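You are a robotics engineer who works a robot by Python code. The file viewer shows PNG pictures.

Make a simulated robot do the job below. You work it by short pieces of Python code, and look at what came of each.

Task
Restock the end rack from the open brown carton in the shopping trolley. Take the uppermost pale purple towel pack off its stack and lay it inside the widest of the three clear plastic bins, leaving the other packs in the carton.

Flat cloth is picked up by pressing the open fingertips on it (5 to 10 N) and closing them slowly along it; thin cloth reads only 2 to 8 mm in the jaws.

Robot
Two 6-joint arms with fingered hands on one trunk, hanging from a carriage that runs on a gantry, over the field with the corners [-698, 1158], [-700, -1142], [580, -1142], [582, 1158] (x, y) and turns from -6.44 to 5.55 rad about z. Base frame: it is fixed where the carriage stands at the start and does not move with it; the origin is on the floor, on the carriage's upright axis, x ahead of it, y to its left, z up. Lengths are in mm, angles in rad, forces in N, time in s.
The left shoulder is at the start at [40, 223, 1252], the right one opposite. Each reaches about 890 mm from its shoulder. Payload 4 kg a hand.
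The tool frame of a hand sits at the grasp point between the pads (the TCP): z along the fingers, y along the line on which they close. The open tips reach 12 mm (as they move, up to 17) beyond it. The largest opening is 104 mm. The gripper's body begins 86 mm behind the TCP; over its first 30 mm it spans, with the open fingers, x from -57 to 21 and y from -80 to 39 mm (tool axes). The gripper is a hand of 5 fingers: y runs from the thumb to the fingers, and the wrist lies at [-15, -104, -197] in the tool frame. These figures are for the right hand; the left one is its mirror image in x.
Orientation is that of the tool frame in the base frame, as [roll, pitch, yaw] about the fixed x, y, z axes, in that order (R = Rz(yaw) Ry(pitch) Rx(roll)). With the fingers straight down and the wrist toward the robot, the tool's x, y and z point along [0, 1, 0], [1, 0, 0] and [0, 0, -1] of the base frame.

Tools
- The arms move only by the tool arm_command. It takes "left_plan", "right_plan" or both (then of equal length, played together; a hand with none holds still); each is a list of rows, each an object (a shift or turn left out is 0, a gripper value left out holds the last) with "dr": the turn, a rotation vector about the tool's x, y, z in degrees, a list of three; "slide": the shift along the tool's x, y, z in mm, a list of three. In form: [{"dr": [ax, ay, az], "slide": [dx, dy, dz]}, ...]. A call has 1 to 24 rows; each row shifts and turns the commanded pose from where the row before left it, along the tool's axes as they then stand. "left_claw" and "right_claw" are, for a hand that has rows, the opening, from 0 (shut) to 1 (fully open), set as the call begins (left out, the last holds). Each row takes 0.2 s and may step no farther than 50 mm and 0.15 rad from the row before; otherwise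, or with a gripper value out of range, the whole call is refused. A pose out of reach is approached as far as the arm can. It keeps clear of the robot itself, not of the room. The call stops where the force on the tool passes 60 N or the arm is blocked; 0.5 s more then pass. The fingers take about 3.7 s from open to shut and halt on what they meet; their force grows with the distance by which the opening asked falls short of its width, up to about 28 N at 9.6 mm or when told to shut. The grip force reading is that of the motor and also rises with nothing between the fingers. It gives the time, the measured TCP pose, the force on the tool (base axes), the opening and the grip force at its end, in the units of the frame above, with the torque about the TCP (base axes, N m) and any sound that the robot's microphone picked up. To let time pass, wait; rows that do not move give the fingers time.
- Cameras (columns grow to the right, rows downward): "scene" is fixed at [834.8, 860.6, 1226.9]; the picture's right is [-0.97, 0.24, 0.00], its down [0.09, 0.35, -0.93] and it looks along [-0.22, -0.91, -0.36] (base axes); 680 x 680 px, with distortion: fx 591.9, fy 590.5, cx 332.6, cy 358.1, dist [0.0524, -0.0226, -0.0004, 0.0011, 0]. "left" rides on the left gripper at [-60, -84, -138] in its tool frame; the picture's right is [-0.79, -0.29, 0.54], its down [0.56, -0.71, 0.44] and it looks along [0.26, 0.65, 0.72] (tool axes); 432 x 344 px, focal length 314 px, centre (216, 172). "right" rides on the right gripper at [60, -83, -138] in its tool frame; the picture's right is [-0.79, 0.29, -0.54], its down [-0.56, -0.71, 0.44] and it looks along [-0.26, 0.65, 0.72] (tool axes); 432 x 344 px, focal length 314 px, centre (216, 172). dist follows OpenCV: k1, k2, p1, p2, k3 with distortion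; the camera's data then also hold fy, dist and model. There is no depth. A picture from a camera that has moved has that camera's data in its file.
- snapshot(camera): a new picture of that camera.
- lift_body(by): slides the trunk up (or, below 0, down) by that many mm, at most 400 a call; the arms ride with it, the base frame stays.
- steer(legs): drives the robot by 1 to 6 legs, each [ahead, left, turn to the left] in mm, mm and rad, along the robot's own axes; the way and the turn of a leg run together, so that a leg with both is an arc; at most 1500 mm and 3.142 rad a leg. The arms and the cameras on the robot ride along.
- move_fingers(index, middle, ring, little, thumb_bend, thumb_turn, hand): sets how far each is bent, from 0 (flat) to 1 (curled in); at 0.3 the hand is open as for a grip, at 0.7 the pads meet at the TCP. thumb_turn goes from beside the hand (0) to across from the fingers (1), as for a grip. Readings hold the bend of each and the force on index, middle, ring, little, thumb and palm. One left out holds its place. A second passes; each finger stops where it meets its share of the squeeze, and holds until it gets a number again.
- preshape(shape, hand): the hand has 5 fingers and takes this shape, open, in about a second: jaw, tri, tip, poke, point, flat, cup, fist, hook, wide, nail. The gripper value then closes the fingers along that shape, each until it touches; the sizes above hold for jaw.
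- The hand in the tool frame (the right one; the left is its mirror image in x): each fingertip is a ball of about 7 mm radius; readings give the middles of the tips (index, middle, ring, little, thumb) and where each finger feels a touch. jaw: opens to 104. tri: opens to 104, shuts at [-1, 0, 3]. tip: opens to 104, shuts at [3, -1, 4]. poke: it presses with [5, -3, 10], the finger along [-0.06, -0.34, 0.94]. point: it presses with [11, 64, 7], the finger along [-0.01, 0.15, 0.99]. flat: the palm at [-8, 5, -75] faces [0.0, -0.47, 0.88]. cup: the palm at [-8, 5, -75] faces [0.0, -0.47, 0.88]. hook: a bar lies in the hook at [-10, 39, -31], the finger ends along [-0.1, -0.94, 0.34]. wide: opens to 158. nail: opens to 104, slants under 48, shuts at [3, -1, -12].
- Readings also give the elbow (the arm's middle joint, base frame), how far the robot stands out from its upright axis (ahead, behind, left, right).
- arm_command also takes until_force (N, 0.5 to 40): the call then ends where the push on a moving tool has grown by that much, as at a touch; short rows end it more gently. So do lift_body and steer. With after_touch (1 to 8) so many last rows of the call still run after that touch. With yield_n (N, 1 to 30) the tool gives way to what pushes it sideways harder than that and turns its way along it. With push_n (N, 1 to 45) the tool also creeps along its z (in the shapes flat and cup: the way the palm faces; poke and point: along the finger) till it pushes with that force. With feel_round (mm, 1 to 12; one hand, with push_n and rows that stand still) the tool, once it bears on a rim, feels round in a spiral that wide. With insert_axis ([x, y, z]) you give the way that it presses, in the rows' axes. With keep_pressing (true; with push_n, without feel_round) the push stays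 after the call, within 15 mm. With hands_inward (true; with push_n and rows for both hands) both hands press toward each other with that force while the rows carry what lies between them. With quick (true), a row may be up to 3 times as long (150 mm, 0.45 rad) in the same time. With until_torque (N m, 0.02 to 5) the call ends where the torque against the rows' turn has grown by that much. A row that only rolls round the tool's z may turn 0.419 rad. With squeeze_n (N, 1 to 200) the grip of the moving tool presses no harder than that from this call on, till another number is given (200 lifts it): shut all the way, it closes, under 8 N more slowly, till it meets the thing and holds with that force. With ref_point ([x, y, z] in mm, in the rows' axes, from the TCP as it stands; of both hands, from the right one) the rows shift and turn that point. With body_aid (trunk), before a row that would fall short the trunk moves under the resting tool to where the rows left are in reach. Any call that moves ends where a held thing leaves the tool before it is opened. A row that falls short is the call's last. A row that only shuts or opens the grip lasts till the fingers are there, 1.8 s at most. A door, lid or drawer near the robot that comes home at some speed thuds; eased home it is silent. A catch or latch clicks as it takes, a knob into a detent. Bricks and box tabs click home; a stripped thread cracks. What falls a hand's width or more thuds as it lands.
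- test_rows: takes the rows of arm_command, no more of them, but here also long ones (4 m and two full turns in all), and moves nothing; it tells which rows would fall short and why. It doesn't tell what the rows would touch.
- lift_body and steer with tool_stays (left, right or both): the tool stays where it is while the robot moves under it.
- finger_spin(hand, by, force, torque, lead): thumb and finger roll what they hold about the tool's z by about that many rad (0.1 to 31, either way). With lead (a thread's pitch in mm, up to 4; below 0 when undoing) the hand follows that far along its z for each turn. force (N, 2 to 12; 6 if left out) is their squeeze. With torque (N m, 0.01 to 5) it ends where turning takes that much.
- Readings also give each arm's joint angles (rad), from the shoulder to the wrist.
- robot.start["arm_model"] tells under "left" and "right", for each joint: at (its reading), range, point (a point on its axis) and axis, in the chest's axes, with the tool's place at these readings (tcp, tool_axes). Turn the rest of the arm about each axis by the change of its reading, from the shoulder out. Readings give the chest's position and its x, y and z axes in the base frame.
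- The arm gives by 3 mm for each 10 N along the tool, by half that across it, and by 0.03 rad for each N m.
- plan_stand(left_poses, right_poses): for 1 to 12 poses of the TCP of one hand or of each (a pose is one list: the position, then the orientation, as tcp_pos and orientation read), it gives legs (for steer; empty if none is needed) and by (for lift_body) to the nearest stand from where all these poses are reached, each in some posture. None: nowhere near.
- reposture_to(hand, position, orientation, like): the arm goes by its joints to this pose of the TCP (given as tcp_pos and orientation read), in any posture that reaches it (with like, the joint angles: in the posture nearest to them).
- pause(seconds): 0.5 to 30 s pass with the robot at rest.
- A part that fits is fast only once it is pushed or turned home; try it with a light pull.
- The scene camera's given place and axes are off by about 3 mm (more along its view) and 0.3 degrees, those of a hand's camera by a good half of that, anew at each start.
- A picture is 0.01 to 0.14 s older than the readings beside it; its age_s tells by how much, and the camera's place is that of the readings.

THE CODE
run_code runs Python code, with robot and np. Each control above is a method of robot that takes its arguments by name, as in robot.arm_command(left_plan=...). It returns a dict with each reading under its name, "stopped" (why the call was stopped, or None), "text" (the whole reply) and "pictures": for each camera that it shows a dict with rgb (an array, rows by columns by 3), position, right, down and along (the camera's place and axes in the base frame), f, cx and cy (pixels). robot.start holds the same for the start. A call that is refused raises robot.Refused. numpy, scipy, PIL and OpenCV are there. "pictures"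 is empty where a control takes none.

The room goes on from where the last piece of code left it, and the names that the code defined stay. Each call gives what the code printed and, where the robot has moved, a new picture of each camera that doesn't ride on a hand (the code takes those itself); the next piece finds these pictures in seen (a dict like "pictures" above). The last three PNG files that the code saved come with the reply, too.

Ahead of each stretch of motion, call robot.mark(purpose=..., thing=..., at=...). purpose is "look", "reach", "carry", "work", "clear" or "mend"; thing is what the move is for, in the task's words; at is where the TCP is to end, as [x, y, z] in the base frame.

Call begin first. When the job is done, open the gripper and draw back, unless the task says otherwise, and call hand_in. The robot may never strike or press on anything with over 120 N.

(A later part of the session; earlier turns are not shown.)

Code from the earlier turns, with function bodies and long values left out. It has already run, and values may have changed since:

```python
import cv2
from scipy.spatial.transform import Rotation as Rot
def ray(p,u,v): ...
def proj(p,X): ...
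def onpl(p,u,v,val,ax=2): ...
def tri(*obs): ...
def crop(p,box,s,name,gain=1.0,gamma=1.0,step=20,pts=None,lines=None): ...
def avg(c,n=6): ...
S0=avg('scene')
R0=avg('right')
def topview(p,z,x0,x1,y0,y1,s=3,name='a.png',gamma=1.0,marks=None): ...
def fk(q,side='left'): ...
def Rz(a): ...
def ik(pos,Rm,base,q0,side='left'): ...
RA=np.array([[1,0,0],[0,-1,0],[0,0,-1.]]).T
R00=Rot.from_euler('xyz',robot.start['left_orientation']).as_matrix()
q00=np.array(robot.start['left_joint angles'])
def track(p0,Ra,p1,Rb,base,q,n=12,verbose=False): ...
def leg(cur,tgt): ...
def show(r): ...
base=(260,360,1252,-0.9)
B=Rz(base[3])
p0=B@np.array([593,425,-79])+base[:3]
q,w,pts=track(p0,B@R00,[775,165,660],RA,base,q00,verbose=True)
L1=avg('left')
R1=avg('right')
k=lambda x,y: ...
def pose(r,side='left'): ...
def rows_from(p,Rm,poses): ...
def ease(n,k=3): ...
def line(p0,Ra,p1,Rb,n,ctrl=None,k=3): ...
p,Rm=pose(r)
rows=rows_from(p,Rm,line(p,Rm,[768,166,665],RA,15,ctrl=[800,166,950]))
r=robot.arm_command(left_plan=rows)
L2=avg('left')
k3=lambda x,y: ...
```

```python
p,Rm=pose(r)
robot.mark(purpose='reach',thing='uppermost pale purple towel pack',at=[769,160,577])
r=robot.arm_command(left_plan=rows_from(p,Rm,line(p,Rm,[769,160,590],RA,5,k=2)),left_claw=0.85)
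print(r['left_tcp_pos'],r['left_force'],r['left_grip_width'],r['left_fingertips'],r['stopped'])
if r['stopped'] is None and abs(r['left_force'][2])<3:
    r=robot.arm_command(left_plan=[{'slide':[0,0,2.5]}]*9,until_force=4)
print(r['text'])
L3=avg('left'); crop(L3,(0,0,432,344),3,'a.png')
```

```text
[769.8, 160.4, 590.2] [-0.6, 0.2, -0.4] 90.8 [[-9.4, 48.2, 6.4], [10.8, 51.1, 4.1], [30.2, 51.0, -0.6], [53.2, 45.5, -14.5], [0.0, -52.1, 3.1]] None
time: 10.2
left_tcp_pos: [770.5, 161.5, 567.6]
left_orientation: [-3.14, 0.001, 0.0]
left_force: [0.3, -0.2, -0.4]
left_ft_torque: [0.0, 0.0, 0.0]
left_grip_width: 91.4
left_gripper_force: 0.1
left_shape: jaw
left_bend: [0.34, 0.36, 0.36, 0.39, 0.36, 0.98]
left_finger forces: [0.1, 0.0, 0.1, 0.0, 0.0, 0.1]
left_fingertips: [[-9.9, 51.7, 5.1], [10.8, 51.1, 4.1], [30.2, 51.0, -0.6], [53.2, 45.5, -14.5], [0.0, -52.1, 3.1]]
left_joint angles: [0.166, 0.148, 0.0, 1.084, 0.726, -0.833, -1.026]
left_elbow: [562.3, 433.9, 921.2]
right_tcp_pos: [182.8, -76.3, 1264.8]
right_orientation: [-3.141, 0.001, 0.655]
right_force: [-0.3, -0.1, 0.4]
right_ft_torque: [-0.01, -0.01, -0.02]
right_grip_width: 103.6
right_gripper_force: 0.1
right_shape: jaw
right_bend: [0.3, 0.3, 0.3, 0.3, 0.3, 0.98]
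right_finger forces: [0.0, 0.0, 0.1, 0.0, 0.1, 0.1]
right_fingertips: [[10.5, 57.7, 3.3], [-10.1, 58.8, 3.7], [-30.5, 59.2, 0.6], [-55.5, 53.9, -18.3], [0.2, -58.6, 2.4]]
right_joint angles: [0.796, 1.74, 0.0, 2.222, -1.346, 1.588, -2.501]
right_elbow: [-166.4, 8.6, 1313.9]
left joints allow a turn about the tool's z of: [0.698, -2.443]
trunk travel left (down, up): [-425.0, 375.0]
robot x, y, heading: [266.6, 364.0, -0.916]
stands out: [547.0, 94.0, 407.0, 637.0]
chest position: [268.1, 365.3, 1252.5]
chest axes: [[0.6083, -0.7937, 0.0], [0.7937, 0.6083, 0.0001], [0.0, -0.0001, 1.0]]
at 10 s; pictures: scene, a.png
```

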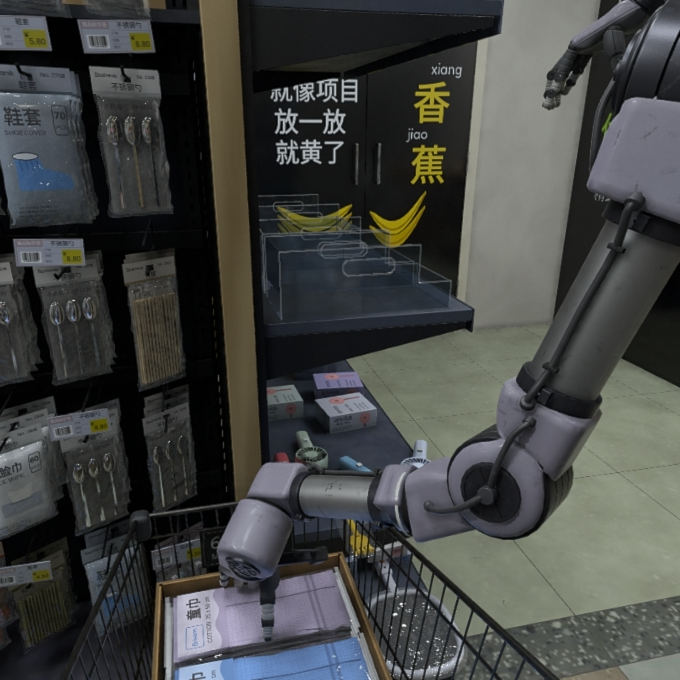

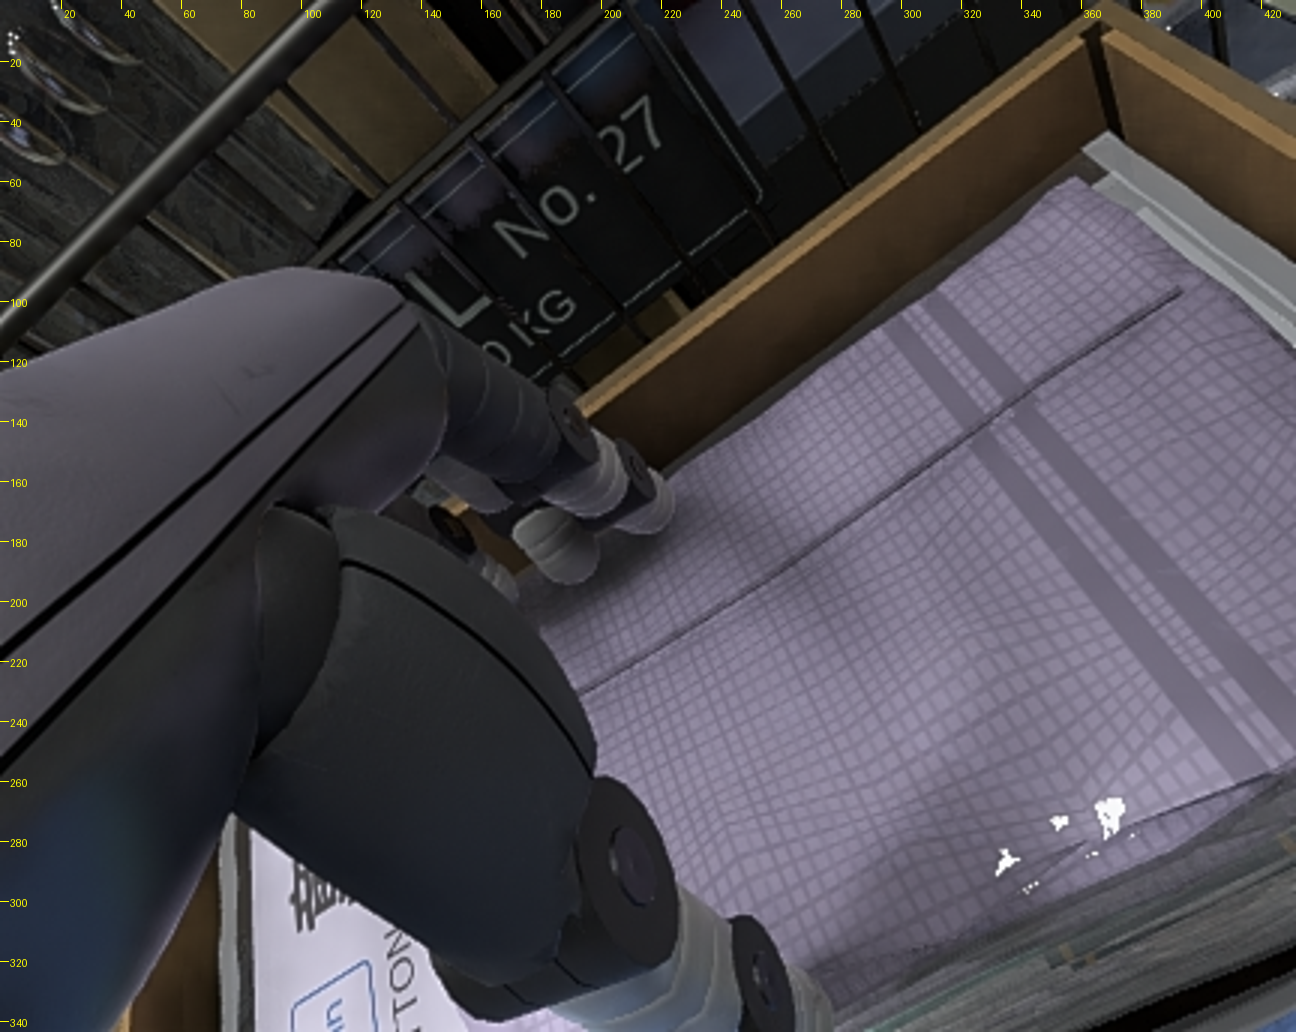

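```python
S3=avg('scene')
print(L2['position'],L3['position'])
for n,a,b in [('line end',(1202,520),(1182,290)),('cross1',(1057,614),(979,432)),('cross2',(1088,592),(1020,401)),('flap',(1145,381),(1108,131)),('carton inner',(1140,317),(1094,30)),('towel corner',(1122,415),(1076,177)),('stripe end',(1262,868),(1268,773))]:
    print(n,tri((L2,*k3(*a)),(L3,*k3(*b))))
p,Rm=pose(r); tips=np.array(r['left_fingertips'])@Rm.T+p; print(tips)
crop(S3,(200,550,380,680),7,'a.png',pts=tips,step=10,gamma=0.8)
crop(L3,(140,100,300,230),8,'b.png',pts=tips,step=10,gamma=0.6)
crop(L3,(250,220,432,344),7,'c.png',pts=tips,step=10,gamma=0.7)
```

```text
[706.8 250.5 804.5] [710.2 244.9 707.7]
line end (array([657. , 137.5, 556.6]), [0.4, 0.4])
cross1 (array([698.8, 140.1, 558.4]), [0.8, 0.8])
cross2 (array([689.5, 138.8, 557.5]), [0.5, 0.5])
flap (array([641.6,  91.2, 552.5]), [0.6, 0.6])
carton inner (array([635.5,  83.7, 569.7]), [0.2, 0.2])
towel corner (array([652.3,  96.5, 552.6]), [0.6, 0.6])
stripe end (array([696.6, 212. , 559.5]), [0.2, 0.2])
[[760.59482262 109.8081881  562.4275689 ]
 [781.29581322 110.40659469 563.40782273]
 [800.70050367 110.49910909 568.08857369]
 [823.71440091 115.97696424 581.9743087 ]
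 [770.49698298 213.60487115 564.58298266]]
at 10 s; pictures: a.png, b.png, c.png
```

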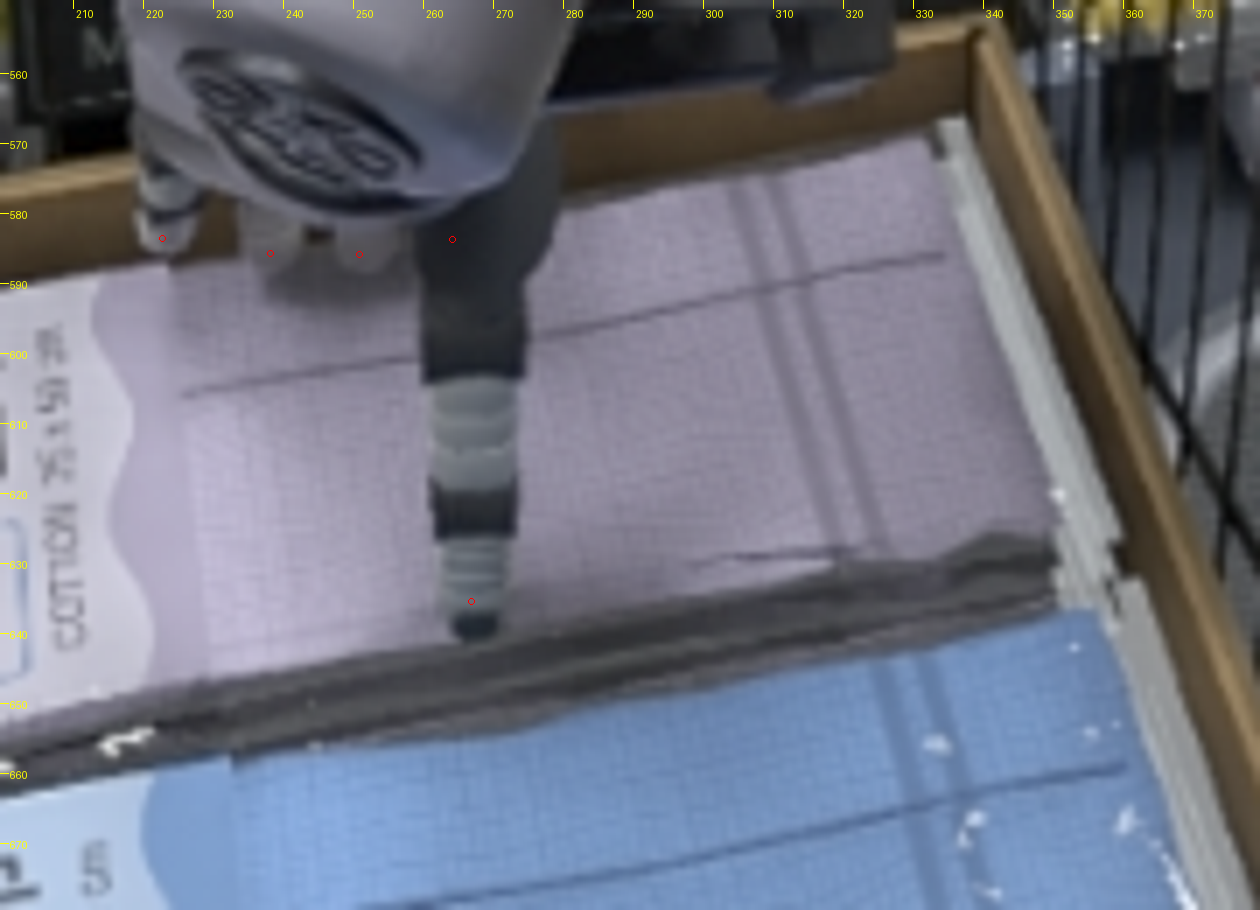

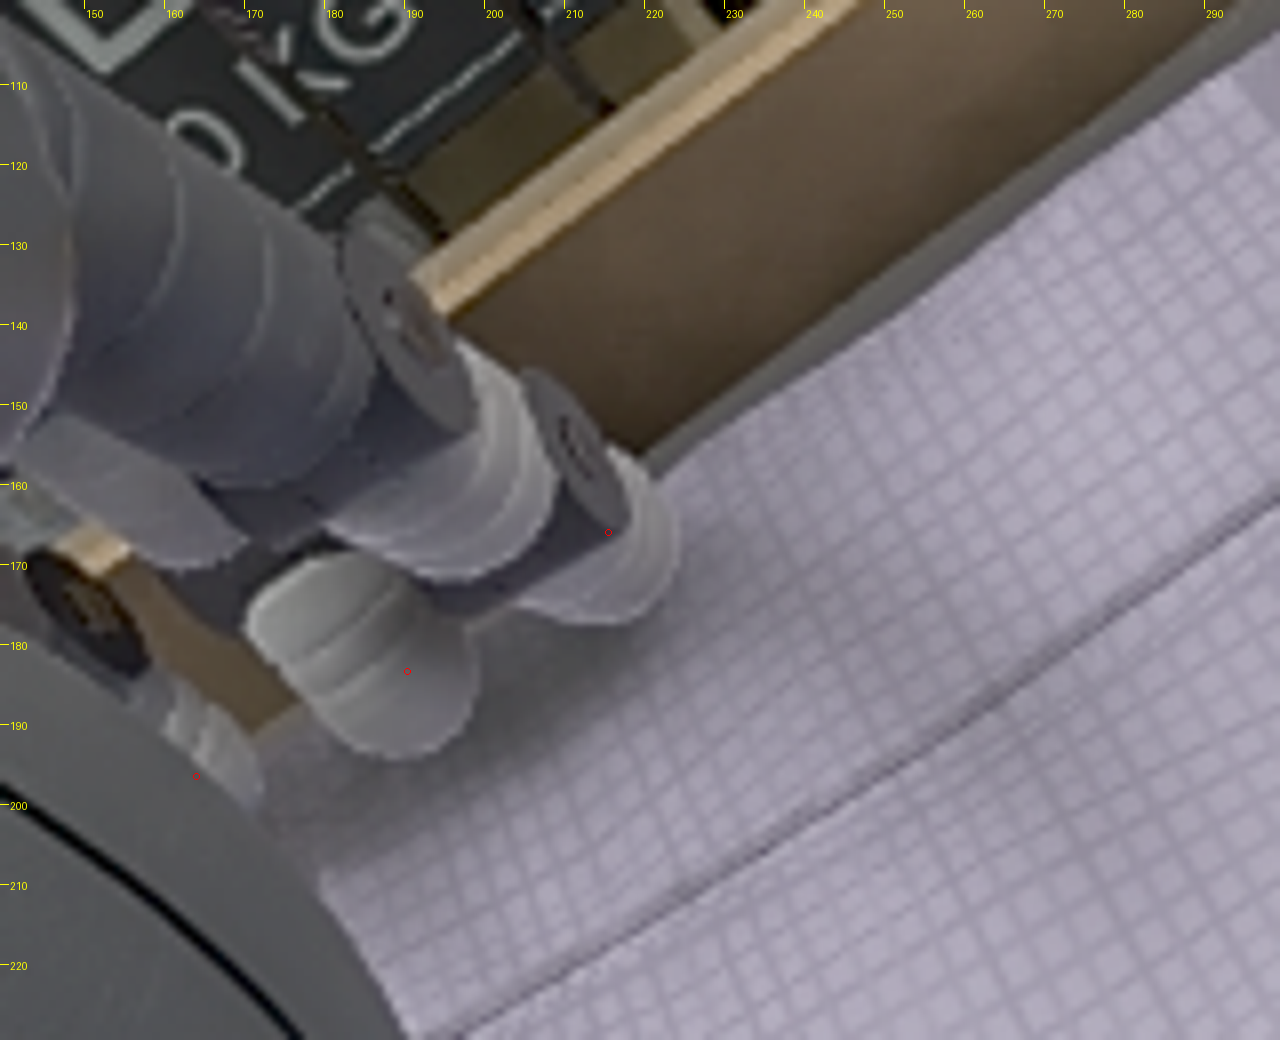

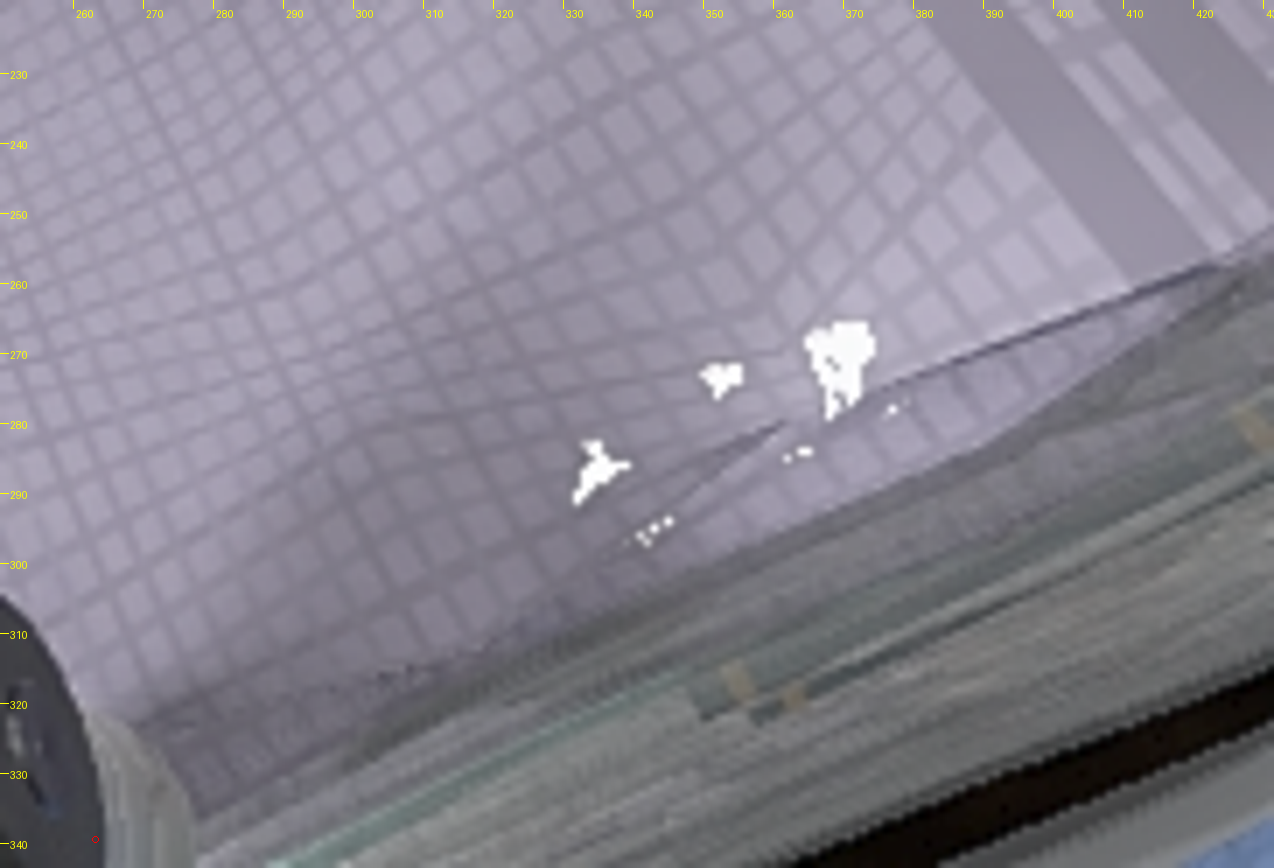

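```python
robot.mark(purpose='reach',thing='uppermost pale purple towel pack',at=[770,156,563])
r=robot.arm_command(left_plan=[{'slide':[0,3,0.5]},{'slide':[0,2.5,1]}]+[{'slide':[0,0,1.5]}]*8,left_claw=0.8,until_force=5)
show(r)
L4=avg('left'); crop(L4,(0,0,432,344),3,'a.png')
```

```text
stopped stopped in row 7 (left hand): the held thing left the tool; the commanded pose is now the measured one
time 11.8
left_tcp_pos [769.0, 154.8, 559.9]
left_orientation [-3.14, 0.001, 0.0]
left_force [-0.7, -0.4, 0.2]
left_ft_torque [0.03, 0.03, 0.0]
left_grip_width 82.5
left_gripper_force 0.0
left_bend [0.38, 0.39, 0.38, 0.39, 0.38, 0.99]
left_finger forces [0.0, 0.0, 0.0, 0.1, 0.0, 0.0]
left_fingertips [[-10.0, 47.0, 4.0], [10.1, 47.8, 3.7], [30.0, 48.9, 0.2], [52.7, 46.5, -14.1], [0.1, -47.0, 4.7]]
left_joint angles [0.194, 0.138, 0.0, 1.028, 0.733, -0.808, -1.052]
left_elbow [566.5, 419.6, 924.2]
right_tcp_pos [182.7, -76.4, 1264.8]
robot x, y, heading [266.6, 364.0, -0.916]
chest position [268.0, 365.2, 1252.5]
left joints allow a turn about the tool's z of [0.524, -2.269]
stopped in row 7 (left hand) the held thing left the tool; the commanded pose is now the measured one
at 12 s; pictures: scene, a.png
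```

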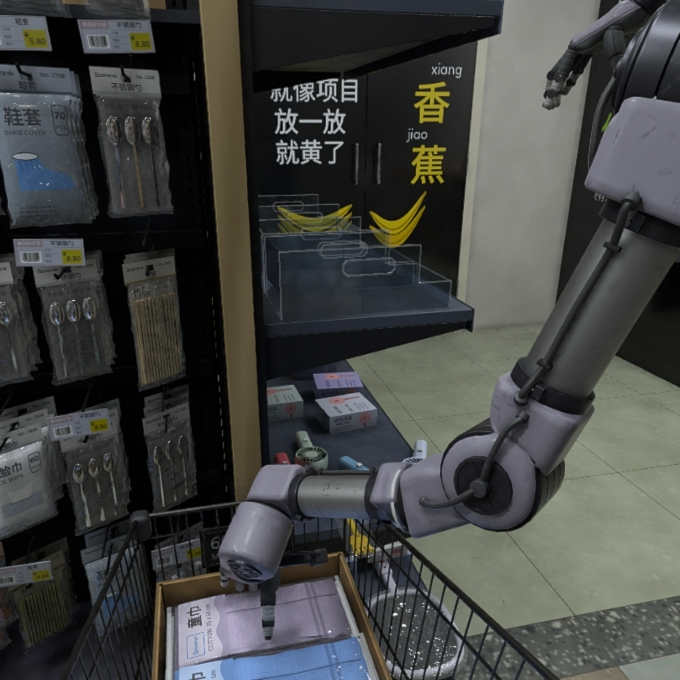

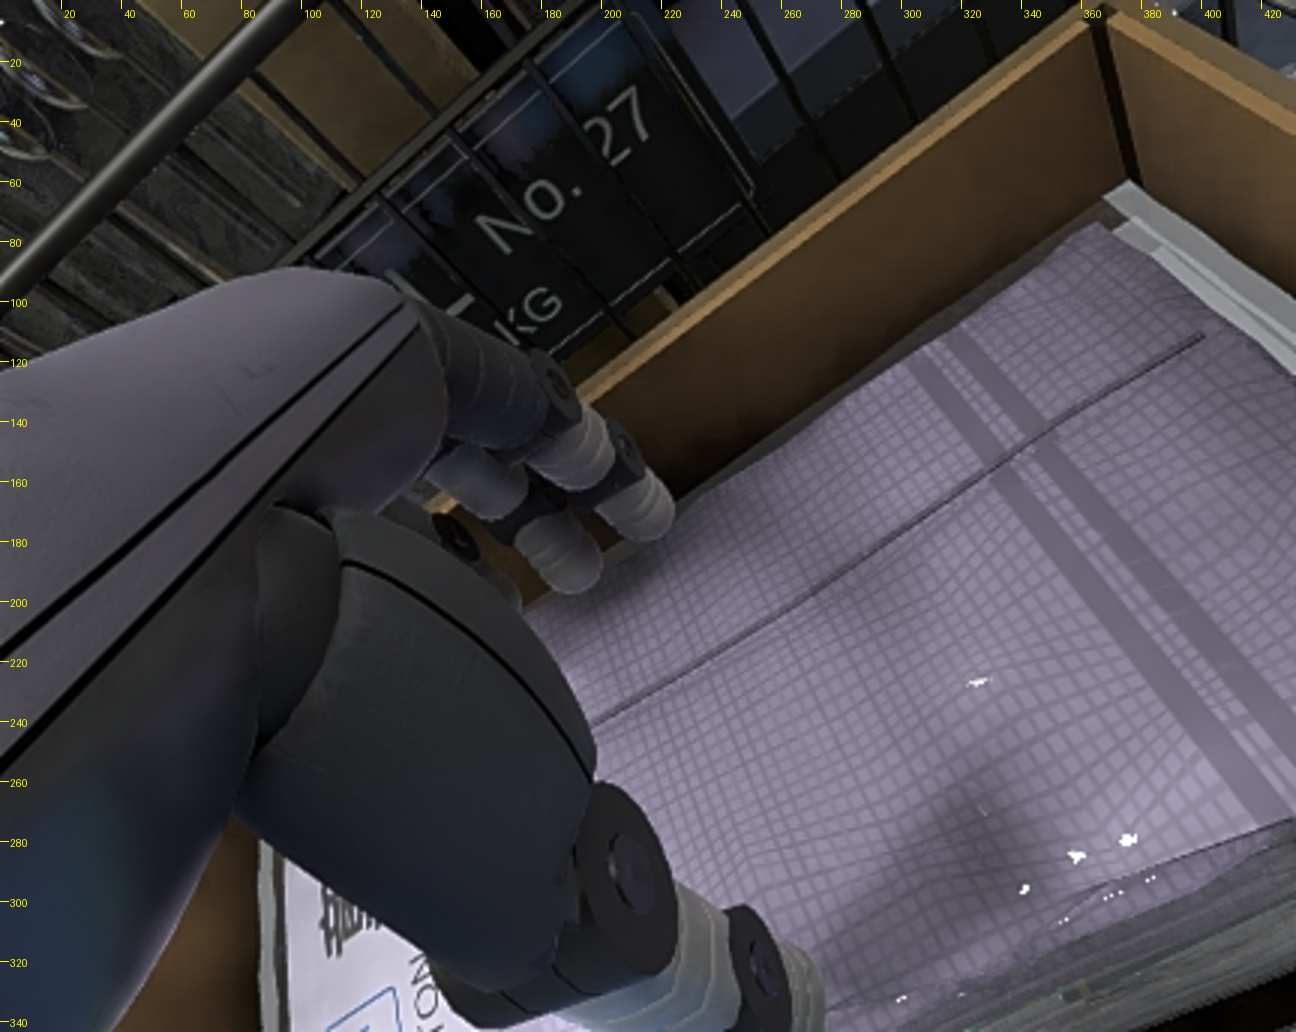

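```python
print(r['text'][-600:])
S4=avg('scene'); L4b=avg('left')
print(robot.snapshot(camera='left').get('time'))
p,Rm=pose(r); tips=np.array(r['left_fingertips'])@Rm.T+p; print(tips)
crop(S3,(140,540,400,680),5,'a.png',step=10,gamma=0.8)
crop(S4,(140,540,400,680),5,'b.png',pts=tips,step=10,gamma=0.8)
crop(L4b,(0,0,432,344),3,'c.png',gamma=0.8)
for n,X,b in [('line end',(657,137.5,556.6),(1204,335)),('cross1',(698.8,140.1,558.4),(1000,470)),('flap',(641.6,91.2,552.5),(1129,180)),('carton',(635.5,83.7,569.7),(1096,12)),('stripe end',(696.6,212,559.5),(1290,820))]:
    print(n,X,onpl(L4,*k3(*b),X[1],1).round(1),onpl(L4,*k3(*b),X[0],0).round(1))
```

```text
.1, 58.8, 3.7], [-30.5, 59.2, 0.6], [-55.5, 53.9, -18.3], [0.2, -58.6, 2.4]]
right_joint angles: [0.796, 1.74, 0.0, 2.222, -1.346, 1.588, -2.501]
right_elbow: [-166.4, 8.6, 1313.9]
left joints allow a turn about the tool's z of: [0.524, -2.269]
trunk travel left (down, up): [-425.0, 375.0]
robot x, y, heading: [266.6, 364.0, -0.916]
stands out: [552.0, 94.0, 403.0, 637.0]
chest position: [268.0, 365.2, 1252.5]
chest axes: [[0.6083, -0.7937, 0.0], [0.7937, 0.6083, -0.0001], [0.0, 0.0001, 1.0]]
stopped in row 7 (left hand): the held thing left the tool; the commanded pose is now the measured one
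None
[[758.99593015 107.80643022 555.83515242]
 [779.09621883 107.00595344 556.11377777]
 [798.99970712 105.90038055 559.59211967]
 [821.71399957 108.27760257 573.87321675]
 [769.09537481 201.80742586 555.27476296]]
line end (657, 137.5, 556.6) [657.5 137.5 542.4] [657.  136.6 541. ]
cross1 (698.8, 140.1, 558.4) [698.6 140.1 545.6] [698.8 142.  548.5]
flap (641.6, 91.2, 552.5) [641.9  91.2 535.5] [641.6  90.5 534.7]
carton (635.5, 83.7, 569.7) [636.9  83.7 570.6] [635.5  80.8 568.1]
stripe end (696.6, 212, 559.5) [697.7 212.  551.9] [696.6 209.6 538.8]
at 12 s; pictures: a.png, b.png, c.png
```

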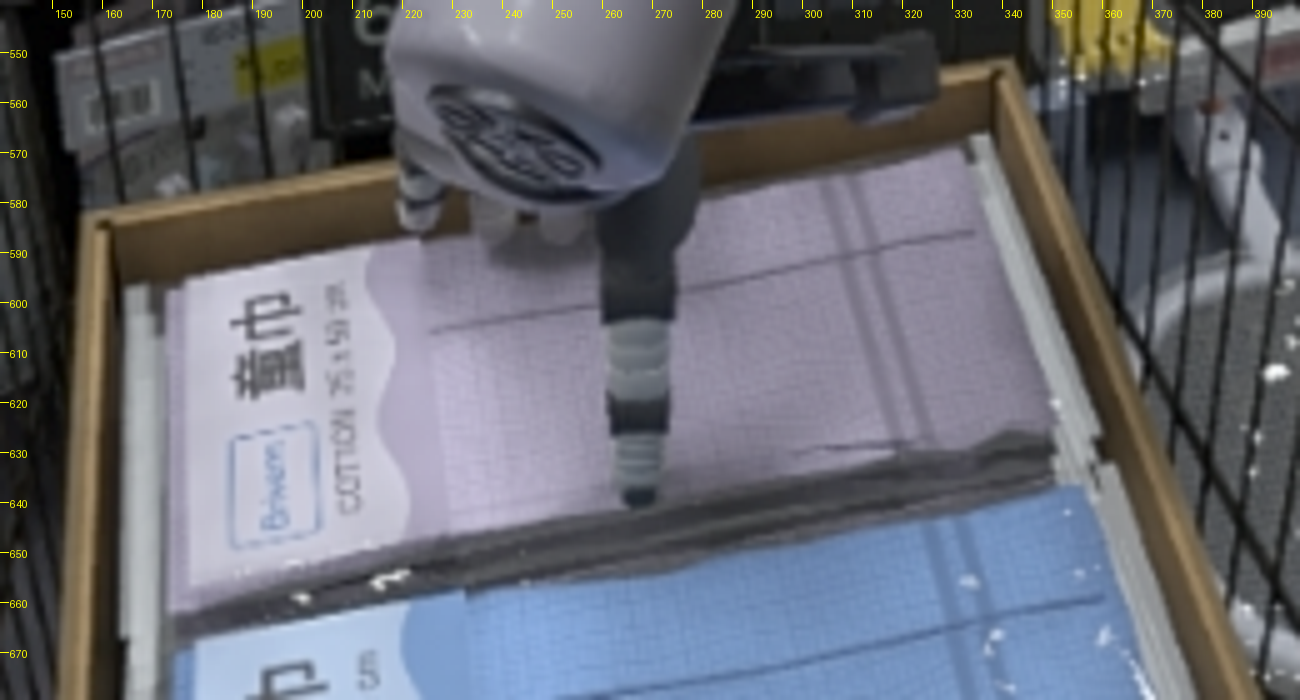

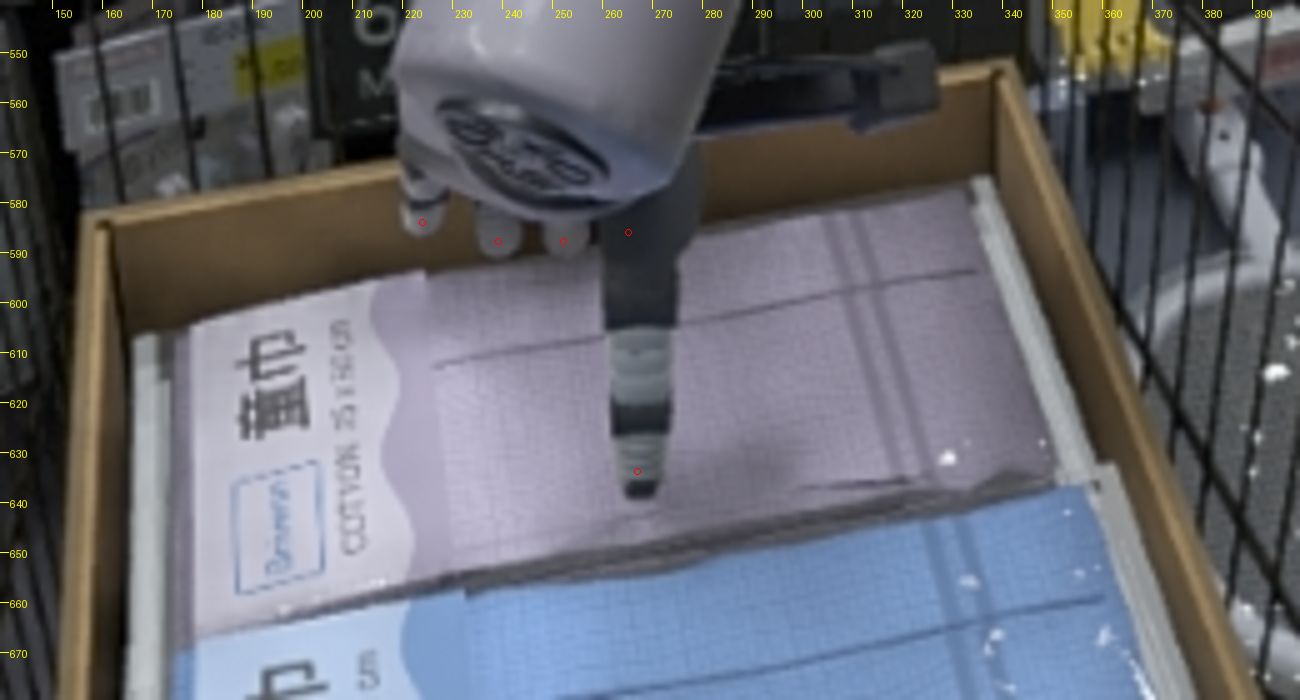

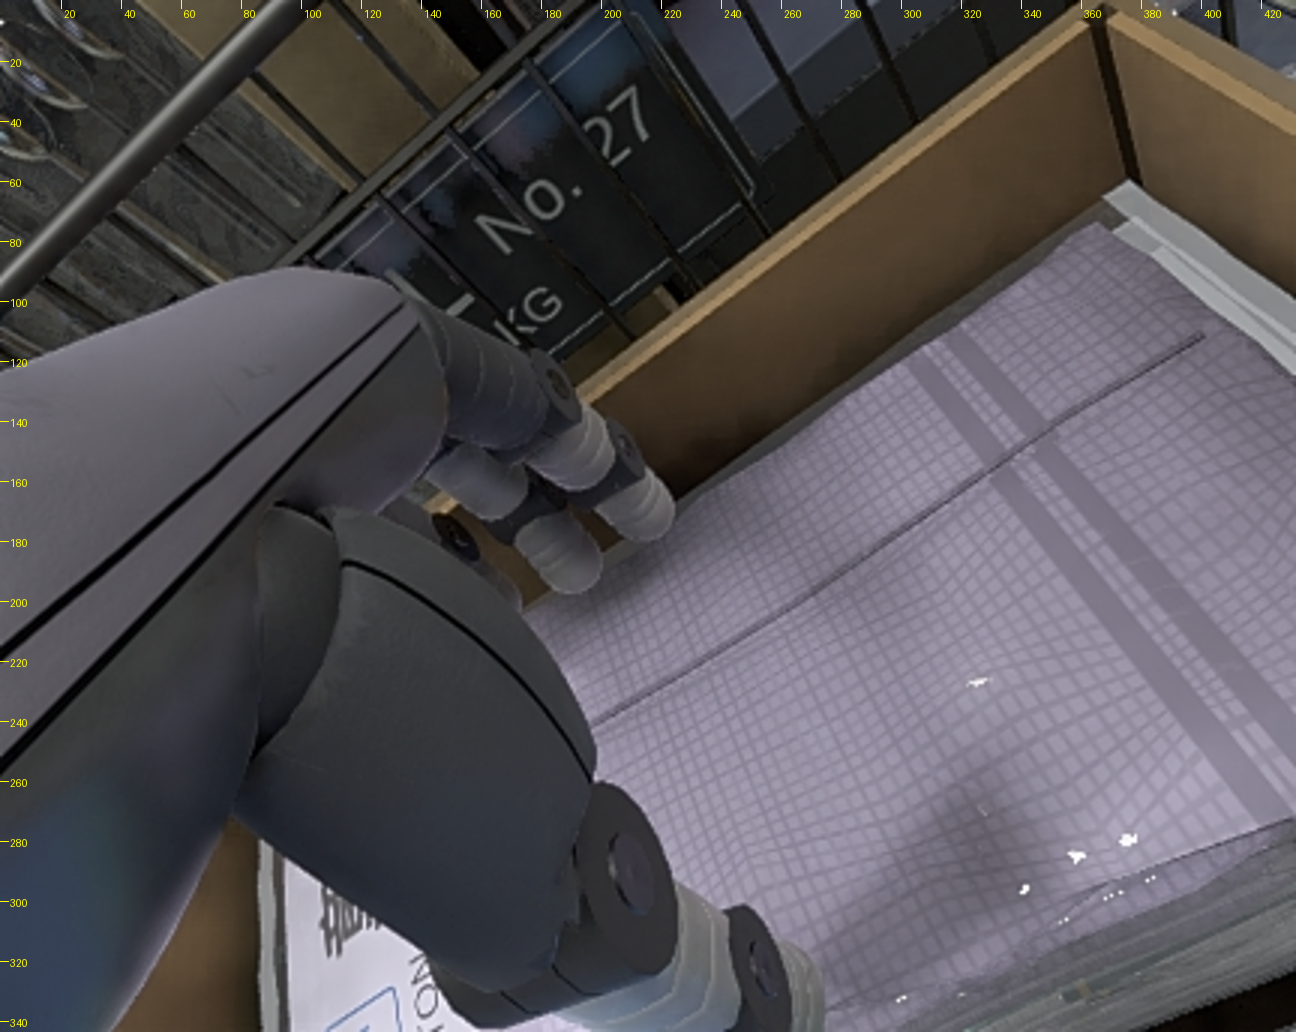

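```python
def patch(p,X0,dz,dx=0,dy=0,h=9,st=0.5):
    g=np.arange(-h,h+.1,st); A,Bq=np.meshgrid(g,g)
    Q=proj(p,np.stack([X0[0]+A.ravel()+dx,X0[1]+Bq.ravel()+dy,np.full(A.size,X0[2]+dz)],1)).reshape(A.shape+(2,)).astype(np.float32)
    if 'hp' not in p:
        G=p['rgb'].astype(np.float32).mean(2); p['hp']=G-cv2.GaussianBlur(G,(0,0),4)
    a=cv2.remap(p['hp'],Q[...,0],Q[...,1],cv2.INTER_CUBIC); a=a-a.mean(); return a/(np.linalg.norm(a)+1e-9)
dzs=np.arange(-22,-6,0.2)
for y in [100,140]:
    out=[]
    for x in range(650,905,15):
        a=patch(S0,(x,y+3,562),0,st=1); c=[(a*patch(S4,(x,y+3,562),d,st=1)).sum() for d in dzs]; out.append((x,round(float(dzs[np.argmax(c)]),1),round(float(max(c)),2)))
    print('S',y,out)
for y in [120,160,180,200,215]:
    out=[]
    for x in [700,780,835,850,865,880]:
        a=patch(S0,(x,y+3,562),0,st=1); c=[(a*patch(S4,(x,y+3,562),d,st=1)).sum() for d in dzs]; out.append((x,round(float(dzs[np.argmax(c)]),1),round(float(max(c)),2)))
    print('S',y,out)
for y in [102,120,140,160,180,200]:
    out=[]
    for x in range(660,790,15):
        a=patch(L3,(x,y,557),0); c=[(a*patch(L4,(x,y,557),d)).sum() for d in dzs]; out.append((x,round(float(dzs[np.argmax(c)]),1),round(float(max(c)),2)))
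    print('L',y,out)
```

```text
S 100 [(650, -16.8, 0.89), (665, -15.8, 0.96), (680, -14.8, 0.95), (695, -14.0, 0.97), (710, -14.2, 0.96), (725, -13.8, 0.94), (740, -14.4, 0.48), (755, -6.6, 0.46), (770, -22.0, 0.27), (785, -14.0, 0.32), (800, -13.8, 0.74), (815, -13.0, 0.93), (830, -13.2, 0.98), (845, -14.0, 0.97), (860, -14.8, 0.97), (875, -15.6, 0.99), (890, -16.6, 0.93)]
S 140 [(650, -15.0, 0.91), (665, -14.6, 0.87), (680, -14.2, 0.85), (695, -13.2, 0.85), (710, -13.2, 0.97), (725, -13.0, 0.93), (740, -12.6, 0.42), (755, -8.6, 0.25), (770, -8.4, 0.1), (785, -12.8, 0.89), (800, -12.6, 0.91), (815, -12.6, 0.85), (830, -13.2, 0.93), (845, -13.2, 0.82), (860, -14.2, 0.9), (875, -14.8, 0.92), (890, -17.8, 0.84)]
S 120 [(700, -11.2, 0.83), (780, -22.0, 0.09), (835, -13.6, 0.95), (850, -13.6, 0.81), (865, -14.8, 0.94), (880, -15.2, 0.97)]
S 160 [(700, -8.0, 0.96), (780, -8.8, 0.15), (835, -12.8, 0.99), (850, -13.4, 0.87), (865, -14.6, 0.86), (880, -15.4, 0.78)]
S 180 [(700, -8.2, 0.94), (780, -6.2, 0.04), (835, -13.8, 0.99), (850, -14.0, 0.8), (865, -15.6, 0.8), (880, -12.0, 0.75)]
S 200 [(700, -8.8, 0.88), (780, -6.2, 0.18), (835, -15.4, 0.93), (850, -14.8, 0.87), (865, -15.4, 0.8), (880, -16.2, 0.76)]
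S 215 [(700, -14.2, 0.85), (780, -13.2, 0.85), (835, -11.4, 0.73), (850, -9.6, 0.65), (865, -10.0, 0.59), (880, -9.0, 0.49)]
L 102 [(660, -15.4, 0.72), (675, -14.6, 0.88), (690, -13.8, 0.88), (705, -13.4, 0.95), (720, -13.2, 0.91), (735, -12.8, 0.88), (750, -12.4, 0.65), (765, -8.4, 0.14), (780, -6.6, 0.17)]
L 120 [(660, -17.6, 0.7), (675, -17.4, 0.58), (690, -17.2, 0.9), (705, -12.6, 0.87), (720, -12.4, 0.83), (735, -12.0, 0.85), (750, -11.8, 0.67), (765, -11.8, 0.32), (780, -6.4, 0.46)]
L 140 [(660, -17.0, 0.46), (675, -13.0, 0.77), (690, -12.4, 0.8), (705, -11.8, 0.9), (720, -11.4, 0.93), (735, -11.2, 0.87), (750, -11.0, 0.85), (765, -11.2, 0.82), (780, -11.0, 0.7)]
L 160 [(660, -17.0, 0.25), (675, -17.6, 0.36), (690, -17.8, 0.75), (705, -17.4, 0.8), (720, -10.8, 0.92), (735, -10.6, 0.91), (750, -10.6, 0.75), (765, -10.8, 0.48), (780, -11.0, 0.57)]
L 180 [(660, -19.6, 0.31), (675, -17.0, 0.37), (690, -16.8, 0.82), (705, -19.2, 0.76), (720, -10.0, 0.6), (735, -10.0, 0.83), (750, -9.8, 0.55), (765, -21.6, 0.29), (780, -6.2, 0.43)]
L 200 [(660, -22.0, 0.0), (675, -19.2, 0.31), (690, -17.6, 0.63), (705, -9.0, 0.43), (720, -6.2, 0.32), (735, -7.4, 0.2), (750, -9.0, 0.29), (765, -20.8, 0.18), (780, -19.2, 0.07)]
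at 12 s; pictures: none, as the robot has not moved
```

```python
robot.mark(purpose='reach',thing='uppermost pale purple towel pack',at=[769,155,550])
r=robot.arm_command(left_plan=[{'slide':[0,0,2]}]*10,until_force=5)
show(r)
L5=avg('left'); S5=avg('scene'); crop(L5,(0,0,432,344),3,'a.png',gamma=0.8); crop(S5,(140,540,400,680),5,'b.png',step=10,gamma=0.8)
```

```text
stopped None
time 14.2
left_tcp_pos [770.3, 155.8, 544.0]
left_orientation [-3.141, 0.001, -0.002]
left_force [0.6, 0.0, 3.2]
left_ft_torque [-0.08, -0.02, -0.01]
left_grip_width 84.6
left_gripper_force 0.1
left_bend [0.38, 0.38, 0.38, 0.39, 0.37, 0.98]
left_finger forces [0.0, 0.0, 0.0, 0.0, 0.0, 0.1]
left_fingertips [[-10.0, 47.0, 4.0], [10.2, 48.8, 4.6], [29.9, 48.4, -0.3], [52.6, 45.9, -14.2], [0.3, -50.1, 2.9]]
left_joint angles [0.236, 0.134, 0.0, 0.909, 0.784, -0.756, -1.133]
left_elbow [571.8, 409.8, 929.2]
right_tcp_pos [182.9, -76.5, 1264.8]
robot x, y, heading [266.6, 364.0, -0.916]
chest position [268.3, 365.1, 1252.5]
left joints allow a turn about the tool's z of [0.349, -0.698]
at 15 s; pictures: scene, a.png, b.png
```

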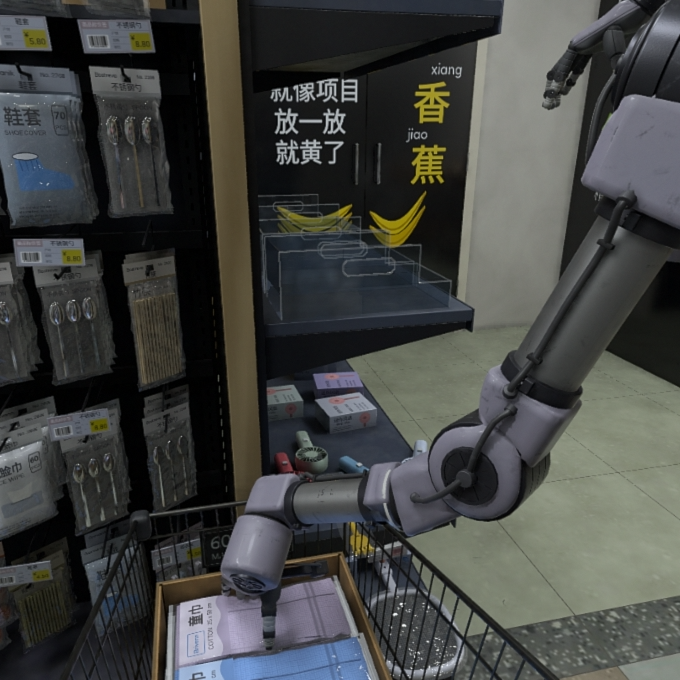

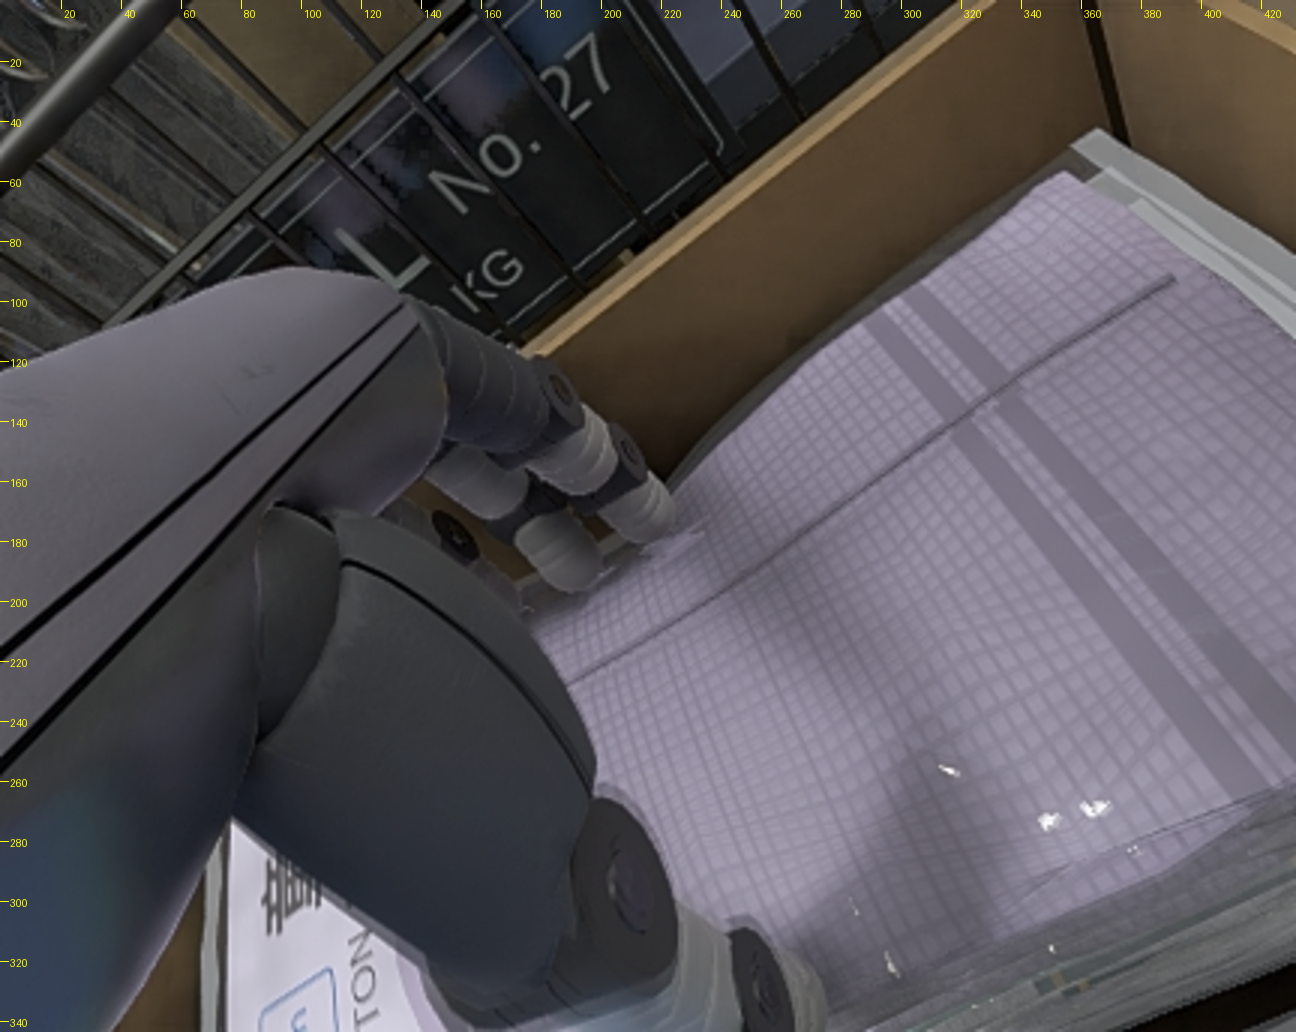

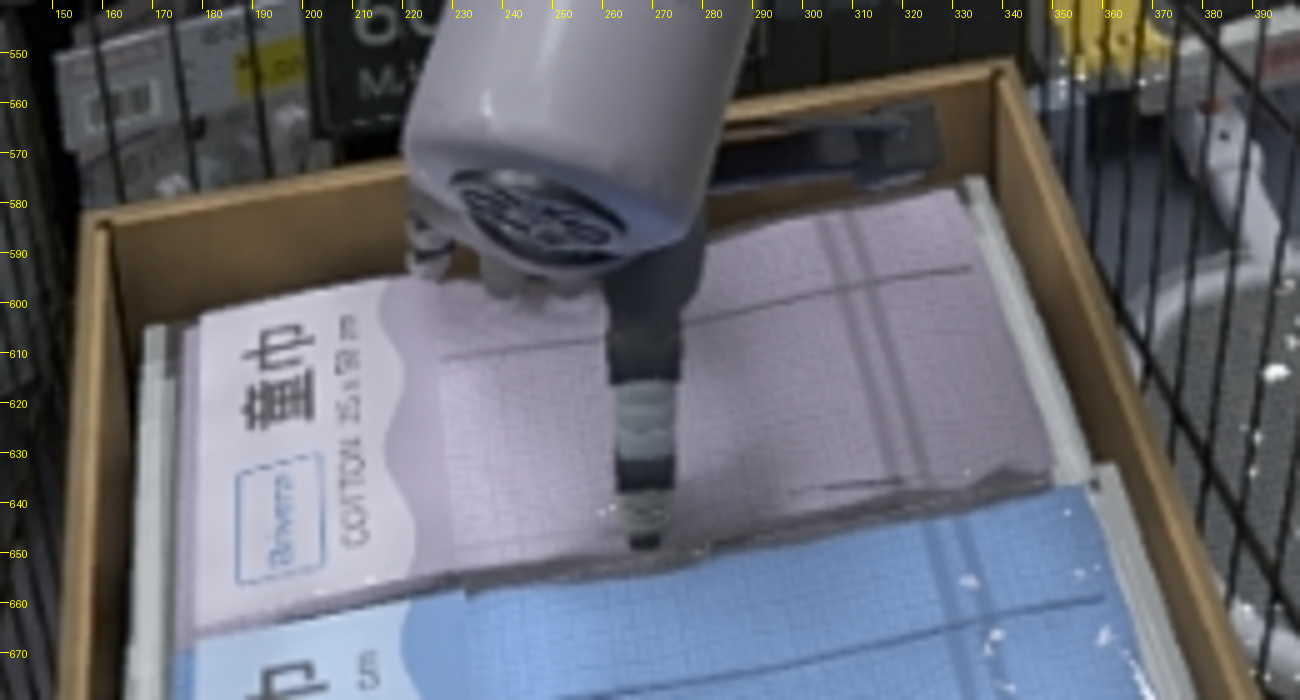

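```python
Z={'slide':[0,0,0]}
robot.mark(purpose='work',thing='uppermost pale purple towel pack',at=[770,156,542])
r=robot.arm_command(left_plan=[Z]*3,push_n=5)
print(r['left_tcp_pos'],r['left_force'],r['left_ft_torque'],r['left_grip_width'],r['stopped'])
r=robot.arm_command(left_plan=[Z]*3,push_n=5,left_claw=0.45)
show(r)
L6=avg('left',3); S6=avg('scene',3); crop(L6,(0,0,432,344),3,'a.png',gamma=0.8); crop(S6,(140,540,400,680),5,'b.png',step=10,gamma=0.8)
```

```text
[769.9, 156.1, 540.3] [-0.4, 0.4, 3.9] [-0.1, -0.01, 0.04] 83.2 None
stopped None
time 19.6
left_tcp_pos [770.6, 154.9, 537.7]
left_orientation [3.14, -0.001, -0.002]
left_force [0.3, -0.4, 3.6]
left_ft_torque [-0.04, 0.01, -0.03]
left_grip_width 23.2
left_gripper_force 0.6
left_bend [0.62, 0.62, 0.65, 0.66, 0.61, 1.0]
left_finger forces [0.1, 0.0, 0.0, 0.0, 0.0, 0.0]
left_fingertips [[-6.9, 19.1, 3.1], [10.6, 17.4, 4.0], [26.8, 14.4, 0.8], [46.2, 13.0, -12.1], [0.5, -20.4, 3.2]]
left_joint angles [0.26, 0.134, 0.0, 0.855, 0.806, -0.733, -1.168]
left_elbow [575.1, 404.3, 929.9]
right_tcp_pos [183.0, -76.6, 1264.9]
robot x, y, heading [266.6, 364.0, -0.916]
chest position [268.3, 365.0, 1252.5]
left_mean force [0.0, -0.91, 3.91]
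right_mean force [0.12, -0.19, -0.04]
left joints allow a turn about the tool's z of [0.349, -0.524]
at 20 s; pictures: scene, a.png, b.png
```

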